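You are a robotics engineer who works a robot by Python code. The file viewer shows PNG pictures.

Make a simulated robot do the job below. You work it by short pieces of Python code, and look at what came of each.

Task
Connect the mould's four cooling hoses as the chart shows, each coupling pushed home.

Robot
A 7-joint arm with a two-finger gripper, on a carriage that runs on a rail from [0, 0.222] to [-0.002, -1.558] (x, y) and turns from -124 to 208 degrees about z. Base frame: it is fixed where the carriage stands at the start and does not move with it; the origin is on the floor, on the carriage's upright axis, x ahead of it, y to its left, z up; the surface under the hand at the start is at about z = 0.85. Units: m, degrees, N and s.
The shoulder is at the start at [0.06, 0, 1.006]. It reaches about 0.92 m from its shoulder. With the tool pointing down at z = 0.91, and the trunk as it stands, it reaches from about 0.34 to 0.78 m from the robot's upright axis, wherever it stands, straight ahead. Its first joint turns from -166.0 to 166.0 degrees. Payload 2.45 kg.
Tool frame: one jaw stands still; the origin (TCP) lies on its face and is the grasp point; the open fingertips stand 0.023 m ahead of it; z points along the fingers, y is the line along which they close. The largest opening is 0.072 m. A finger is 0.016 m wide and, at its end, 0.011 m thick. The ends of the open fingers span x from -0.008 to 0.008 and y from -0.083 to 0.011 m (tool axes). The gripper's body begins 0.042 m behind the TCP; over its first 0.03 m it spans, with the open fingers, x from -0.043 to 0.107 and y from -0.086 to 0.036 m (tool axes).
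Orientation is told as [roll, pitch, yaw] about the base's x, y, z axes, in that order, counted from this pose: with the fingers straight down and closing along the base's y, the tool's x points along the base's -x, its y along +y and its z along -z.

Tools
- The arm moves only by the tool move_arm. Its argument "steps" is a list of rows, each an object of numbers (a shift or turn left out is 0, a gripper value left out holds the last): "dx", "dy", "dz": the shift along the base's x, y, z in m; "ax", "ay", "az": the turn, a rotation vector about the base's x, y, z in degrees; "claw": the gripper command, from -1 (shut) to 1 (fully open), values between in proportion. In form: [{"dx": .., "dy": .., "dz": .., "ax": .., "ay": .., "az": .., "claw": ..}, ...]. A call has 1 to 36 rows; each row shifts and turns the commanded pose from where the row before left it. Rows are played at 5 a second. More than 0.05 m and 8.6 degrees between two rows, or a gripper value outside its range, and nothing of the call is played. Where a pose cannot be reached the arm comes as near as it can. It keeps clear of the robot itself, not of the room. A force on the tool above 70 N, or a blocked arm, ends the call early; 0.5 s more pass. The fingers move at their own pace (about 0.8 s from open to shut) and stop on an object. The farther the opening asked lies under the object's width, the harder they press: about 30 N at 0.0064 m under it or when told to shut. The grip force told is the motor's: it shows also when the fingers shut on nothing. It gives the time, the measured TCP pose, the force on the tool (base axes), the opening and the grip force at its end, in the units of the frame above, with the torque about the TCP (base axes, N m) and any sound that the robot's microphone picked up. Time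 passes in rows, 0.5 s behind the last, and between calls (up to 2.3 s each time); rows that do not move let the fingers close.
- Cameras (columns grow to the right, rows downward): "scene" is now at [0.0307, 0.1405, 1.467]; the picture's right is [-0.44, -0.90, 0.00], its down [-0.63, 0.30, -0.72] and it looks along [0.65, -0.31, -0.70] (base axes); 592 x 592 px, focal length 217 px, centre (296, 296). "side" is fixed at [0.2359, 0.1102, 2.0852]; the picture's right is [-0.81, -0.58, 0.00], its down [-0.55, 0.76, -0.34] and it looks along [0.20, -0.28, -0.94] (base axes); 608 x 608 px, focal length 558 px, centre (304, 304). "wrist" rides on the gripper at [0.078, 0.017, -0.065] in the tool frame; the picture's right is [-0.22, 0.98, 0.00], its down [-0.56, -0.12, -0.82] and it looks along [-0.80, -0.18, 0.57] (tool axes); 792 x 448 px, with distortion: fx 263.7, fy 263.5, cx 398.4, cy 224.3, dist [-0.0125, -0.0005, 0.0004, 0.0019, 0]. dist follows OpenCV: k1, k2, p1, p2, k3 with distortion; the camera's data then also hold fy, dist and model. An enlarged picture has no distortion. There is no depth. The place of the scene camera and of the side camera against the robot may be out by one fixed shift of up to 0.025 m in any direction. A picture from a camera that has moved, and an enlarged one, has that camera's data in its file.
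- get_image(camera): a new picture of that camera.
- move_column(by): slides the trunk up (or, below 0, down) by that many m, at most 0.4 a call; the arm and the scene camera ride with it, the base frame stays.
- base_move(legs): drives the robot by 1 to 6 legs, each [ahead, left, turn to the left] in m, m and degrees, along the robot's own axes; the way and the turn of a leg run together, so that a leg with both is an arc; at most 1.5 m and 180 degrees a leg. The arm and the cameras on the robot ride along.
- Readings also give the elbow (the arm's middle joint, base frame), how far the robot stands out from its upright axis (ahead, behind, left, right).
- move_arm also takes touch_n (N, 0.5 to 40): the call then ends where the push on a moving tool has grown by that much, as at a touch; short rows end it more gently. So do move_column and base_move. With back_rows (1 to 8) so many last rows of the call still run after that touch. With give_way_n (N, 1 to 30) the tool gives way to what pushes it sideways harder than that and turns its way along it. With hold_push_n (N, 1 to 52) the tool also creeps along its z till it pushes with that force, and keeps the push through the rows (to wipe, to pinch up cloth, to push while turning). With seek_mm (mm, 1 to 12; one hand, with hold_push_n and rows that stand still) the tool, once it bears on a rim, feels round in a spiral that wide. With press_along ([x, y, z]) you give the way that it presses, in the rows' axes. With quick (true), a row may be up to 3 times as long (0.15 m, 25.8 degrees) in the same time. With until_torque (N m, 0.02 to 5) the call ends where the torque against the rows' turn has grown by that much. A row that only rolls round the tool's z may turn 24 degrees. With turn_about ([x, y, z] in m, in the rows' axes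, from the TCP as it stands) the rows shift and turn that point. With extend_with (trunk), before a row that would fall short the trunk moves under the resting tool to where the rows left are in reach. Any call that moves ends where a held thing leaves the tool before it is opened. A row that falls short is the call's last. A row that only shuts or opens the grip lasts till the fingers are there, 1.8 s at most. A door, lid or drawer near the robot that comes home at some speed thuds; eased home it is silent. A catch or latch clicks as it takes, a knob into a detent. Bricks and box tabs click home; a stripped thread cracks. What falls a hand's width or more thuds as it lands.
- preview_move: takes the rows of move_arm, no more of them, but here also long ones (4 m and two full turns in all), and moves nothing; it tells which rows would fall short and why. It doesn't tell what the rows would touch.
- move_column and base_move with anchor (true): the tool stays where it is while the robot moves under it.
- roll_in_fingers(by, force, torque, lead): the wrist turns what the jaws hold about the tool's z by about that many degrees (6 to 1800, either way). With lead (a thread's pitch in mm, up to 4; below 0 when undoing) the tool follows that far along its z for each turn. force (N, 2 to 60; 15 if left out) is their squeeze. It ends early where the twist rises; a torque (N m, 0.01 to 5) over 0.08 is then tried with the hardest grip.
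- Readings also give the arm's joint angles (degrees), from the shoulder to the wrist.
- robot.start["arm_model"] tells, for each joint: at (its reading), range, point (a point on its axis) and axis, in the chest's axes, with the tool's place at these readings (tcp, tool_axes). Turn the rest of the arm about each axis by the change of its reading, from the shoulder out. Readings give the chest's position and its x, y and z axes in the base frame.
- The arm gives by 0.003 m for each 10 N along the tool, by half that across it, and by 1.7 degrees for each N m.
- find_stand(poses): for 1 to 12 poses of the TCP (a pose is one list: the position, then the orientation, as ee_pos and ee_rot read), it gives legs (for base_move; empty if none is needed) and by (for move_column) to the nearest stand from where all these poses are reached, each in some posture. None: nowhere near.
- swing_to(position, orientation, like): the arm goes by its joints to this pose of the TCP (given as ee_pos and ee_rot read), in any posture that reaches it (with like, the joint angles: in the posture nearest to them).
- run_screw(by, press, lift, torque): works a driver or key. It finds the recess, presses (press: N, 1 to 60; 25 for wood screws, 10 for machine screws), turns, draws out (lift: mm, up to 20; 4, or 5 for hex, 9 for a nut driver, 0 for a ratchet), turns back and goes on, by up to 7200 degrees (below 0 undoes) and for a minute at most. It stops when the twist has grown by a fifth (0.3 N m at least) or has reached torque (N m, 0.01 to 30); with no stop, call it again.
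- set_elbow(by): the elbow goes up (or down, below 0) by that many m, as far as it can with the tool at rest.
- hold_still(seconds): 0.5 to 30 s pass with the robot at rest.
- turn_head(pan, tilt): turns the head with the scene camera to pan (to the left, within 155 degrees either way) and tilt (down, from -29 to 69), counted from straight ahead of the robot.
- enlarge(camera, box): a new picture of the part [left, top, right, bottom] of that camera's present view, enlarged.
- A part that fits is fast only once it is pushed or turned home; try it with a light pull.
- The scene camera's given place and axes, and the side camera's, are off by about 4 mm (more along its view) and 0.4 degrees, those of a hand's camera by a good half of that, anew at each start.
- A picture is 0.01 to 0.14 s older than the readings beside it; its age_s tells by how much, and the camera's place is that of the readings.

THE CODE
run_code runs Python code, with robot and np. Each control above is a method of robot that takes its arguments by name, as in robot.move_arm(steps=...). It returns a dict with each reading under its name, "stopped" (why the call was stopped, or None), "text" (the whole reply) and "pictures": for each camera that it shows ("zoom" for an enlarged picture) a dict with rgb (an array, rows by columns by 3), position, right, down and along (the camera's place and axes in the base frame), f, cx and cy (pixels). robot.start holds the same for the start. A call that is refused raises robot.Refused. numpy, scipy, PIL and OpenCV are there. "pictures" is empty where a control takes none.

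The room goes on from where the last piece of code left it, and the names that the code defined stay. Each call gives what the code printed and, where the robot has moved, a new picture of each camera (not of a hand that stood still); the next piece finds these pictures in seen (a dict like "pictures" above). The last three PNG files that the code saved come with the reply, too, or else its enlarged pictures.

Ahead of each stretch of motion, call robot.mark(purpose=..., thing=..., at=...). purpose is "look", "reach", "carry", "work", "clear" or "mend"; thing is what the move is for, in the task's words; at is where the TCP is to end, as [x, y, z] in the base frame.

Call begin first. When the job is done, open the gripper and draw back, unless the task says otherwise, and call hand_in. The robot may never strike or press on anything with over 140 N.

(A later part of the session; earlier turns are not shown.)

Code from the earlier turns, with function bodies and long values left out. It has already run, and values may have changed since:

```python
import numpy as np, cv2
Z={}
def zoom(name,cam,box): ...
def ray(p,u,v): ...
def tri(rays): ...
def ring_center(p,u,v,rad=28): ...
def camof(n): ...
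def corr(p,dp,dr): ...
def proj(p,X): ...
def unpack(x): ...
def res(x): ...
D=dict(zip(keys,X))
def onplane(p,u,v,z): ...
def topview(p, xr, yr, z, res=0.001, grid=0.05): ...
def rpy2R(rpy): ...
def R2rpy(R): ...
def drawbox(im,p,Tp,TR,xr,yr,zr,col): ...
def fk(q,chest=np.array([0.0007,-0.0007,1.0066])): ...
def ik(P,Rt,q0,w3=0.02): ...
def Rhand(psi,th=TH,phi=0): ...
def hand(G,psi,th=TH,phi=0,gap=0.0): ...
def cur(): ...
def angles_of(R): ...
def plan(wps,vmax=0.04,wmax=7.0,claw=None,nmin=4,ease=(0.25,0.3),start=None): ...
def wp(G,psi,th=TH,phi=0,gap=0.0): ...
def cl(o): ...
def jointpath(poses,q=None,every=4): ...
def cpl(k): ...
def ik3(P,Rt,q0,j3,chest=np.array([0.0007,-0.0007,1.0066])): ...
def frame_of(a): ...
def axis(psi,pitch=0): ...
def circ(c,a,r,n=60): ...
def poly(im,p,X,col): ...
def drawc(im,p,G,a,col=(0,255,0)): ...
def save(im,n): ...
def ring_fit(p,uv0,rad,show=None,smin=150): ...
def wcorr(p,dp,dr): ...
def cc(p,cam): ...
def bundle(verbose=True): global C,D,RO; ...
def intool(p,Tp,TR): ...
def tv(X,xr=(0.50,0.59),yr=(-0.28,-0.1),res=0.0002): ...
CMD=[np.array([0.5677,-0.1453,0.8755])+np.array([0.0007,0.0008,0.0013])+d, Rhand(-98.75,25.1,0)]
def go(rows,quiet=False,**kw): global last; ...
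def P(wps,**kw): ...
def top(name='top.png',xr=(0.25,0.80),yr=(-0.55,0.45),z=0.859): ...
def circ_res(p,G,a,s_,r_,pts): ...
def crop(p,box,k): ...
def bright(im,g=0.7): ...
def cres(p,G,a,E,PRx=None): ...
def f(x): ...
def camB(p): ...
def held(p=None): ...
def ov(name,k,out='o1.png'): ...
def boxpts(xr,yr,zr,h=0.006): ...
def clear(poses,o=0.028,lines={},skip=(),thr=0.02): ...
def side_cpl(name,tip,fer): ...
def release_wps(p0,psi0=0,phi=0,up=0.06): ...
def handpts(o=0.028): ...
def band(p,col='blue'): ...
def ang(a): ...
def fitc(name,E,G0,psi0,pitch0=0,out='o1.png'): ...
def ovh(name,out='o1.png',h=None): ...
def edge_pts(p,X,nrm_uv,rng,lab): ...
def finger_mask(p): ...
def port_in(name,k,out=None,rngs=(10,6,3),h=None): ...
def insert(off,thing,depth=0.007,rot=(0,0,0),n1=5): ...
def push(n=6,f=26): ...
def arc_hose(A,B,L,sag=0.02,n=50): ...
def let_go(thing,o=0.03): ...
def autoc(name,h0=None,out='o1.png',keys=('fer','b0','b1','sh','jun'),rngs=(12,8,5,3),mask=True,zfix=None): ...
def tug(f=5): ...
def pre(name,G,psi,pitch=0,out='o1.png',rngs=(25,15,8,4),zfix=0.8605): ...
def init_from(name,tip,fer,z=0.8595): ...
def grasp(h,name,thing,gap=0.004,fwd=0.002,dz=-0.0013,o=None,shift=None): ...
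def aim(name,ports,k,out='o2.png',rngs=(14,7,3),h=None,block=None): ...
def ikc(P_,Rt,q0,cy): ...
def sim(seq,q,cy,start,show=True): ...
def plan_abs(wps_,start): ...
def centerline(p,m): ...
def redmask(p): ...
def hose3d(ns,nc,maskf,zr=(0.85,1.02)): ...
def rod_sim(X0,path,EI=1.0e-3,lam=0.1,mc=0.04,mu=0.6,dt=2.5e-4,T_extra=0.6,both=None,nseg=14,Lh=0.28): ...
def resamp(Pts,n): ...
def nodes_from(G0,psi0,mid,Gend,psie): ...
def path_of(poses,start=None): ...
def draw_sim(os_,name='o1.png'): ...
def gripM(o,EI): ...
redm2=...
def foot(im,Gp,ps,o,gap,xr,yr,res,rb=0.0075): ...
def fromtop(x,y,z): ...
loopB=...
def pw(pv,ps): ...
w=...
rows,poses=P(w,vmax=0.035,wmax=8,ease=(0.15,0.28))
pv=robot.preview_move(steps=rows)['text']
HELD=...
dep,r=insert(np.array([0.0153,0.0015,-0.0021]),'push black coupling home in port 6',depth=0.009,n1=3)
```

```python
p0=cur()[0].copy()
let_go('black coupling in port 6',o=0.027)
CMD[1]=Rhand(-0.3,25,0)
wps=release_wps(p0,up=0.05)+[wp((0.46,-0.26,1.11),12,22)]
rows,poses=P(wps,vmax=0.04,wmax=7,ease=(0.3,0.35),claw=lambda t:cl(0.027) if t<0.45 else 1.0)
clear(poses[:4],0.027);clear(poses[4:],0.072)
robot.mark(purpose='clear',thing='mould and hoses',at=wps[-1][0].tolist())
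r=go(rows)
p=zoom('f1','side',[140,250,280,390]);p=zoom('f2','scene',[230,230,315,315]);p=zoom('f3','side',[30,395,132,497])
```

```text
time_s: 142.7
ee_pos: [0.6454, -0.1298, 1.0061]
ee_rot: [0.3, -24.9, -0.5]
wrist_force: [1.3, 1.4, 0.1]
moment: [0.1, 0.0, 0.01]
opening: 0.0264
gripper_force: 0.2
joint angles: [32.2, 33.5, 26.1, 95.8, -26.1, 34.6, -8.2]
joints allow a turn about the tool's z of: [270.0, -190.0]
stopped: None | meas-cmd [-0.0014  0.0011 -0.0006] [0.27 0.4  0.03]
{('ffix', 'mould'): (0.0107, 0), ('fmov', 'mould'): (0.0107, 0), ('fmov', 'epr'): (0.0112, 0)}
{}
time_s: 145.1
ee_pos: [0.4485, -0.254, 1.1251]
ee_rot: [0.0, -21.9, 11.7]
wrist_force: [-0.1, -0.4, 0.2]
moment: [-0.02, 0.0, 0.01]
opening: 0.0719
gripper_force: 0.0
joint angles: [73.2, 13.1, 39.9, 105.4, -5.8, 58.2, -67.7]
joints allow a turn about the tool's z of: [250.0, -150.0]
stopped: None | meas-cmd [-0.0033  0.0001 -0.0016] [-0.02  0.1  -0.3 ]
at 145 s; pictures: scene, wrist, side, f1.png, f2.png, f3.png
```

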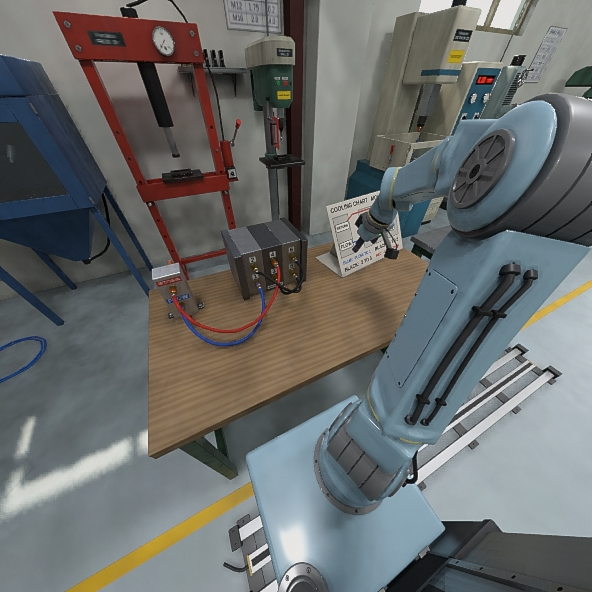

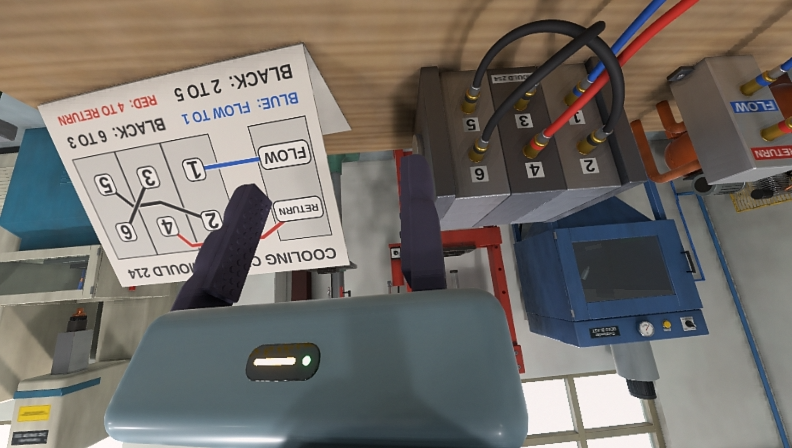

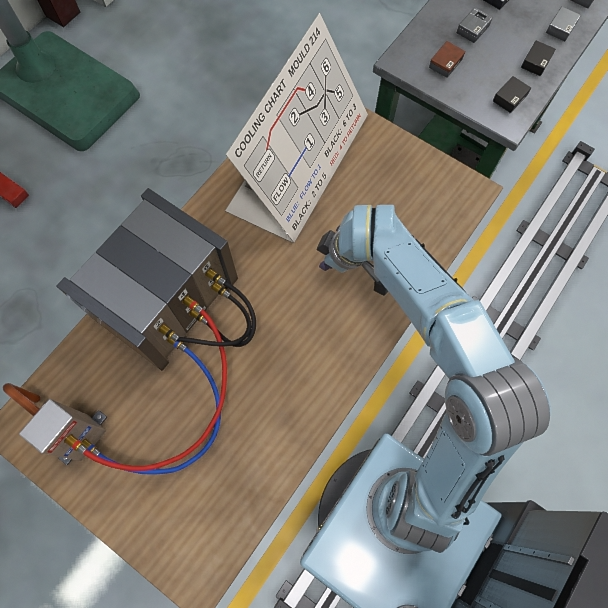

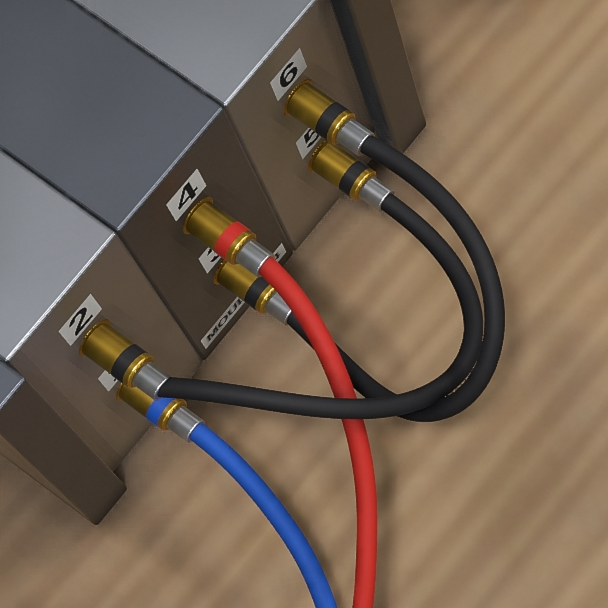

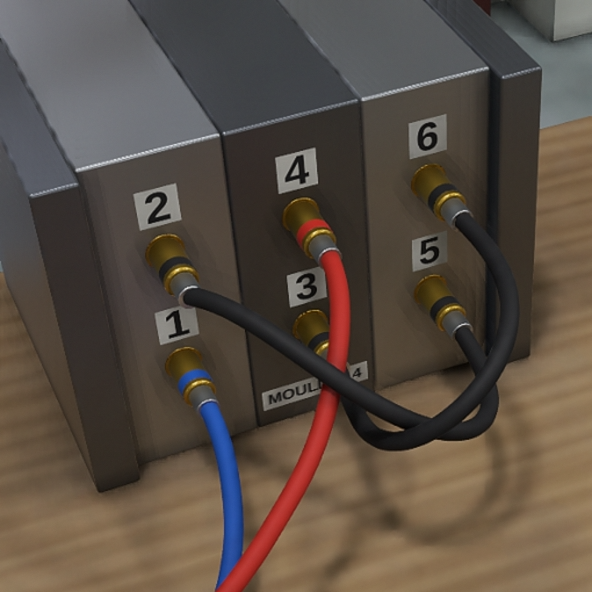

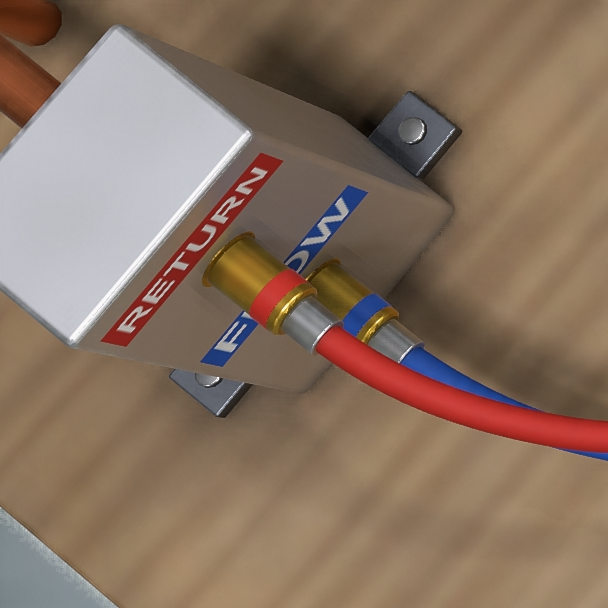

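```python
p=zoom('f4','side',[145,258,247,360]);pc=cc(p,'side');im=bright(p['rgb'])
for k in '123456': drawc(im,pc,D[k]-[0.017,0,0],[1,0,0])
save(im,'o1.png')
pc=cc(Z['f3'],'side');im=bright(pc['rgb'])
for k in 'FR': drawc(im,pc,D[k]-[0.017,0,0],[1,0,0])
save(im,'o2.png')
p=zoom('f5','wrist',[440,10,650,185])
```

```text
at 145 s; pictures: o1.png, o2.png, f5.png
```

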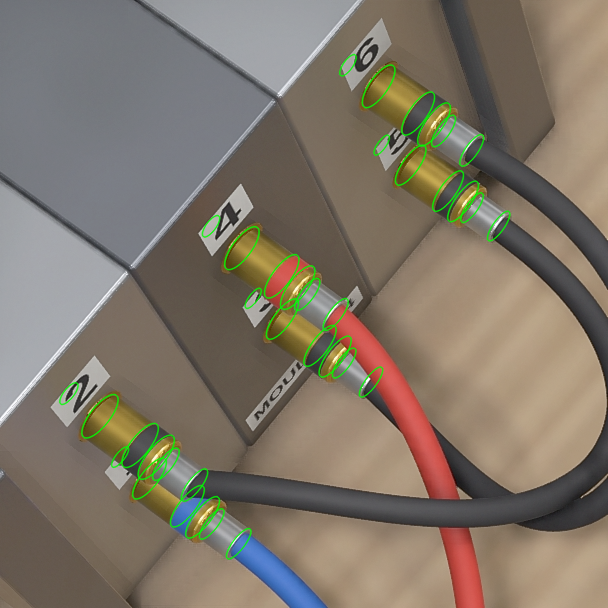

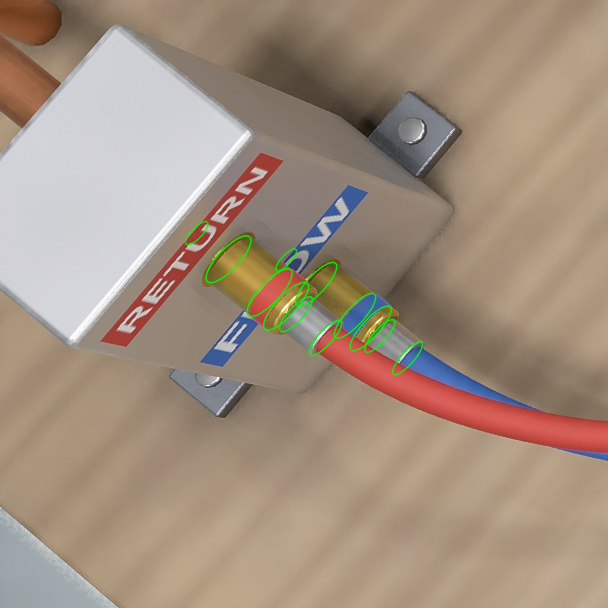

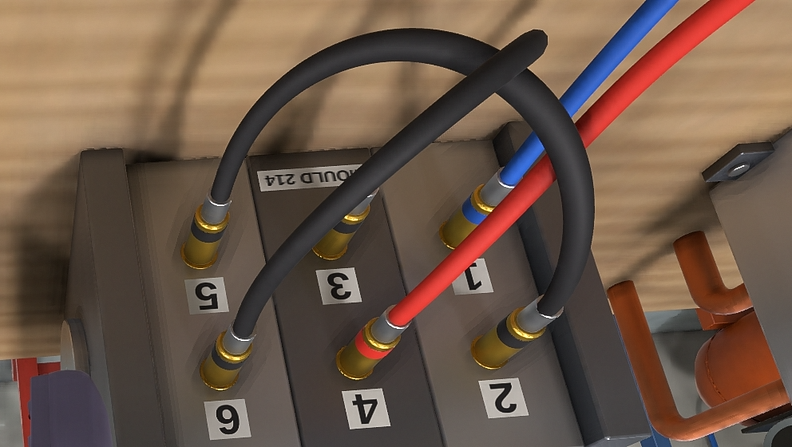

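Request:
hand_in()

```text
Handed in.
```

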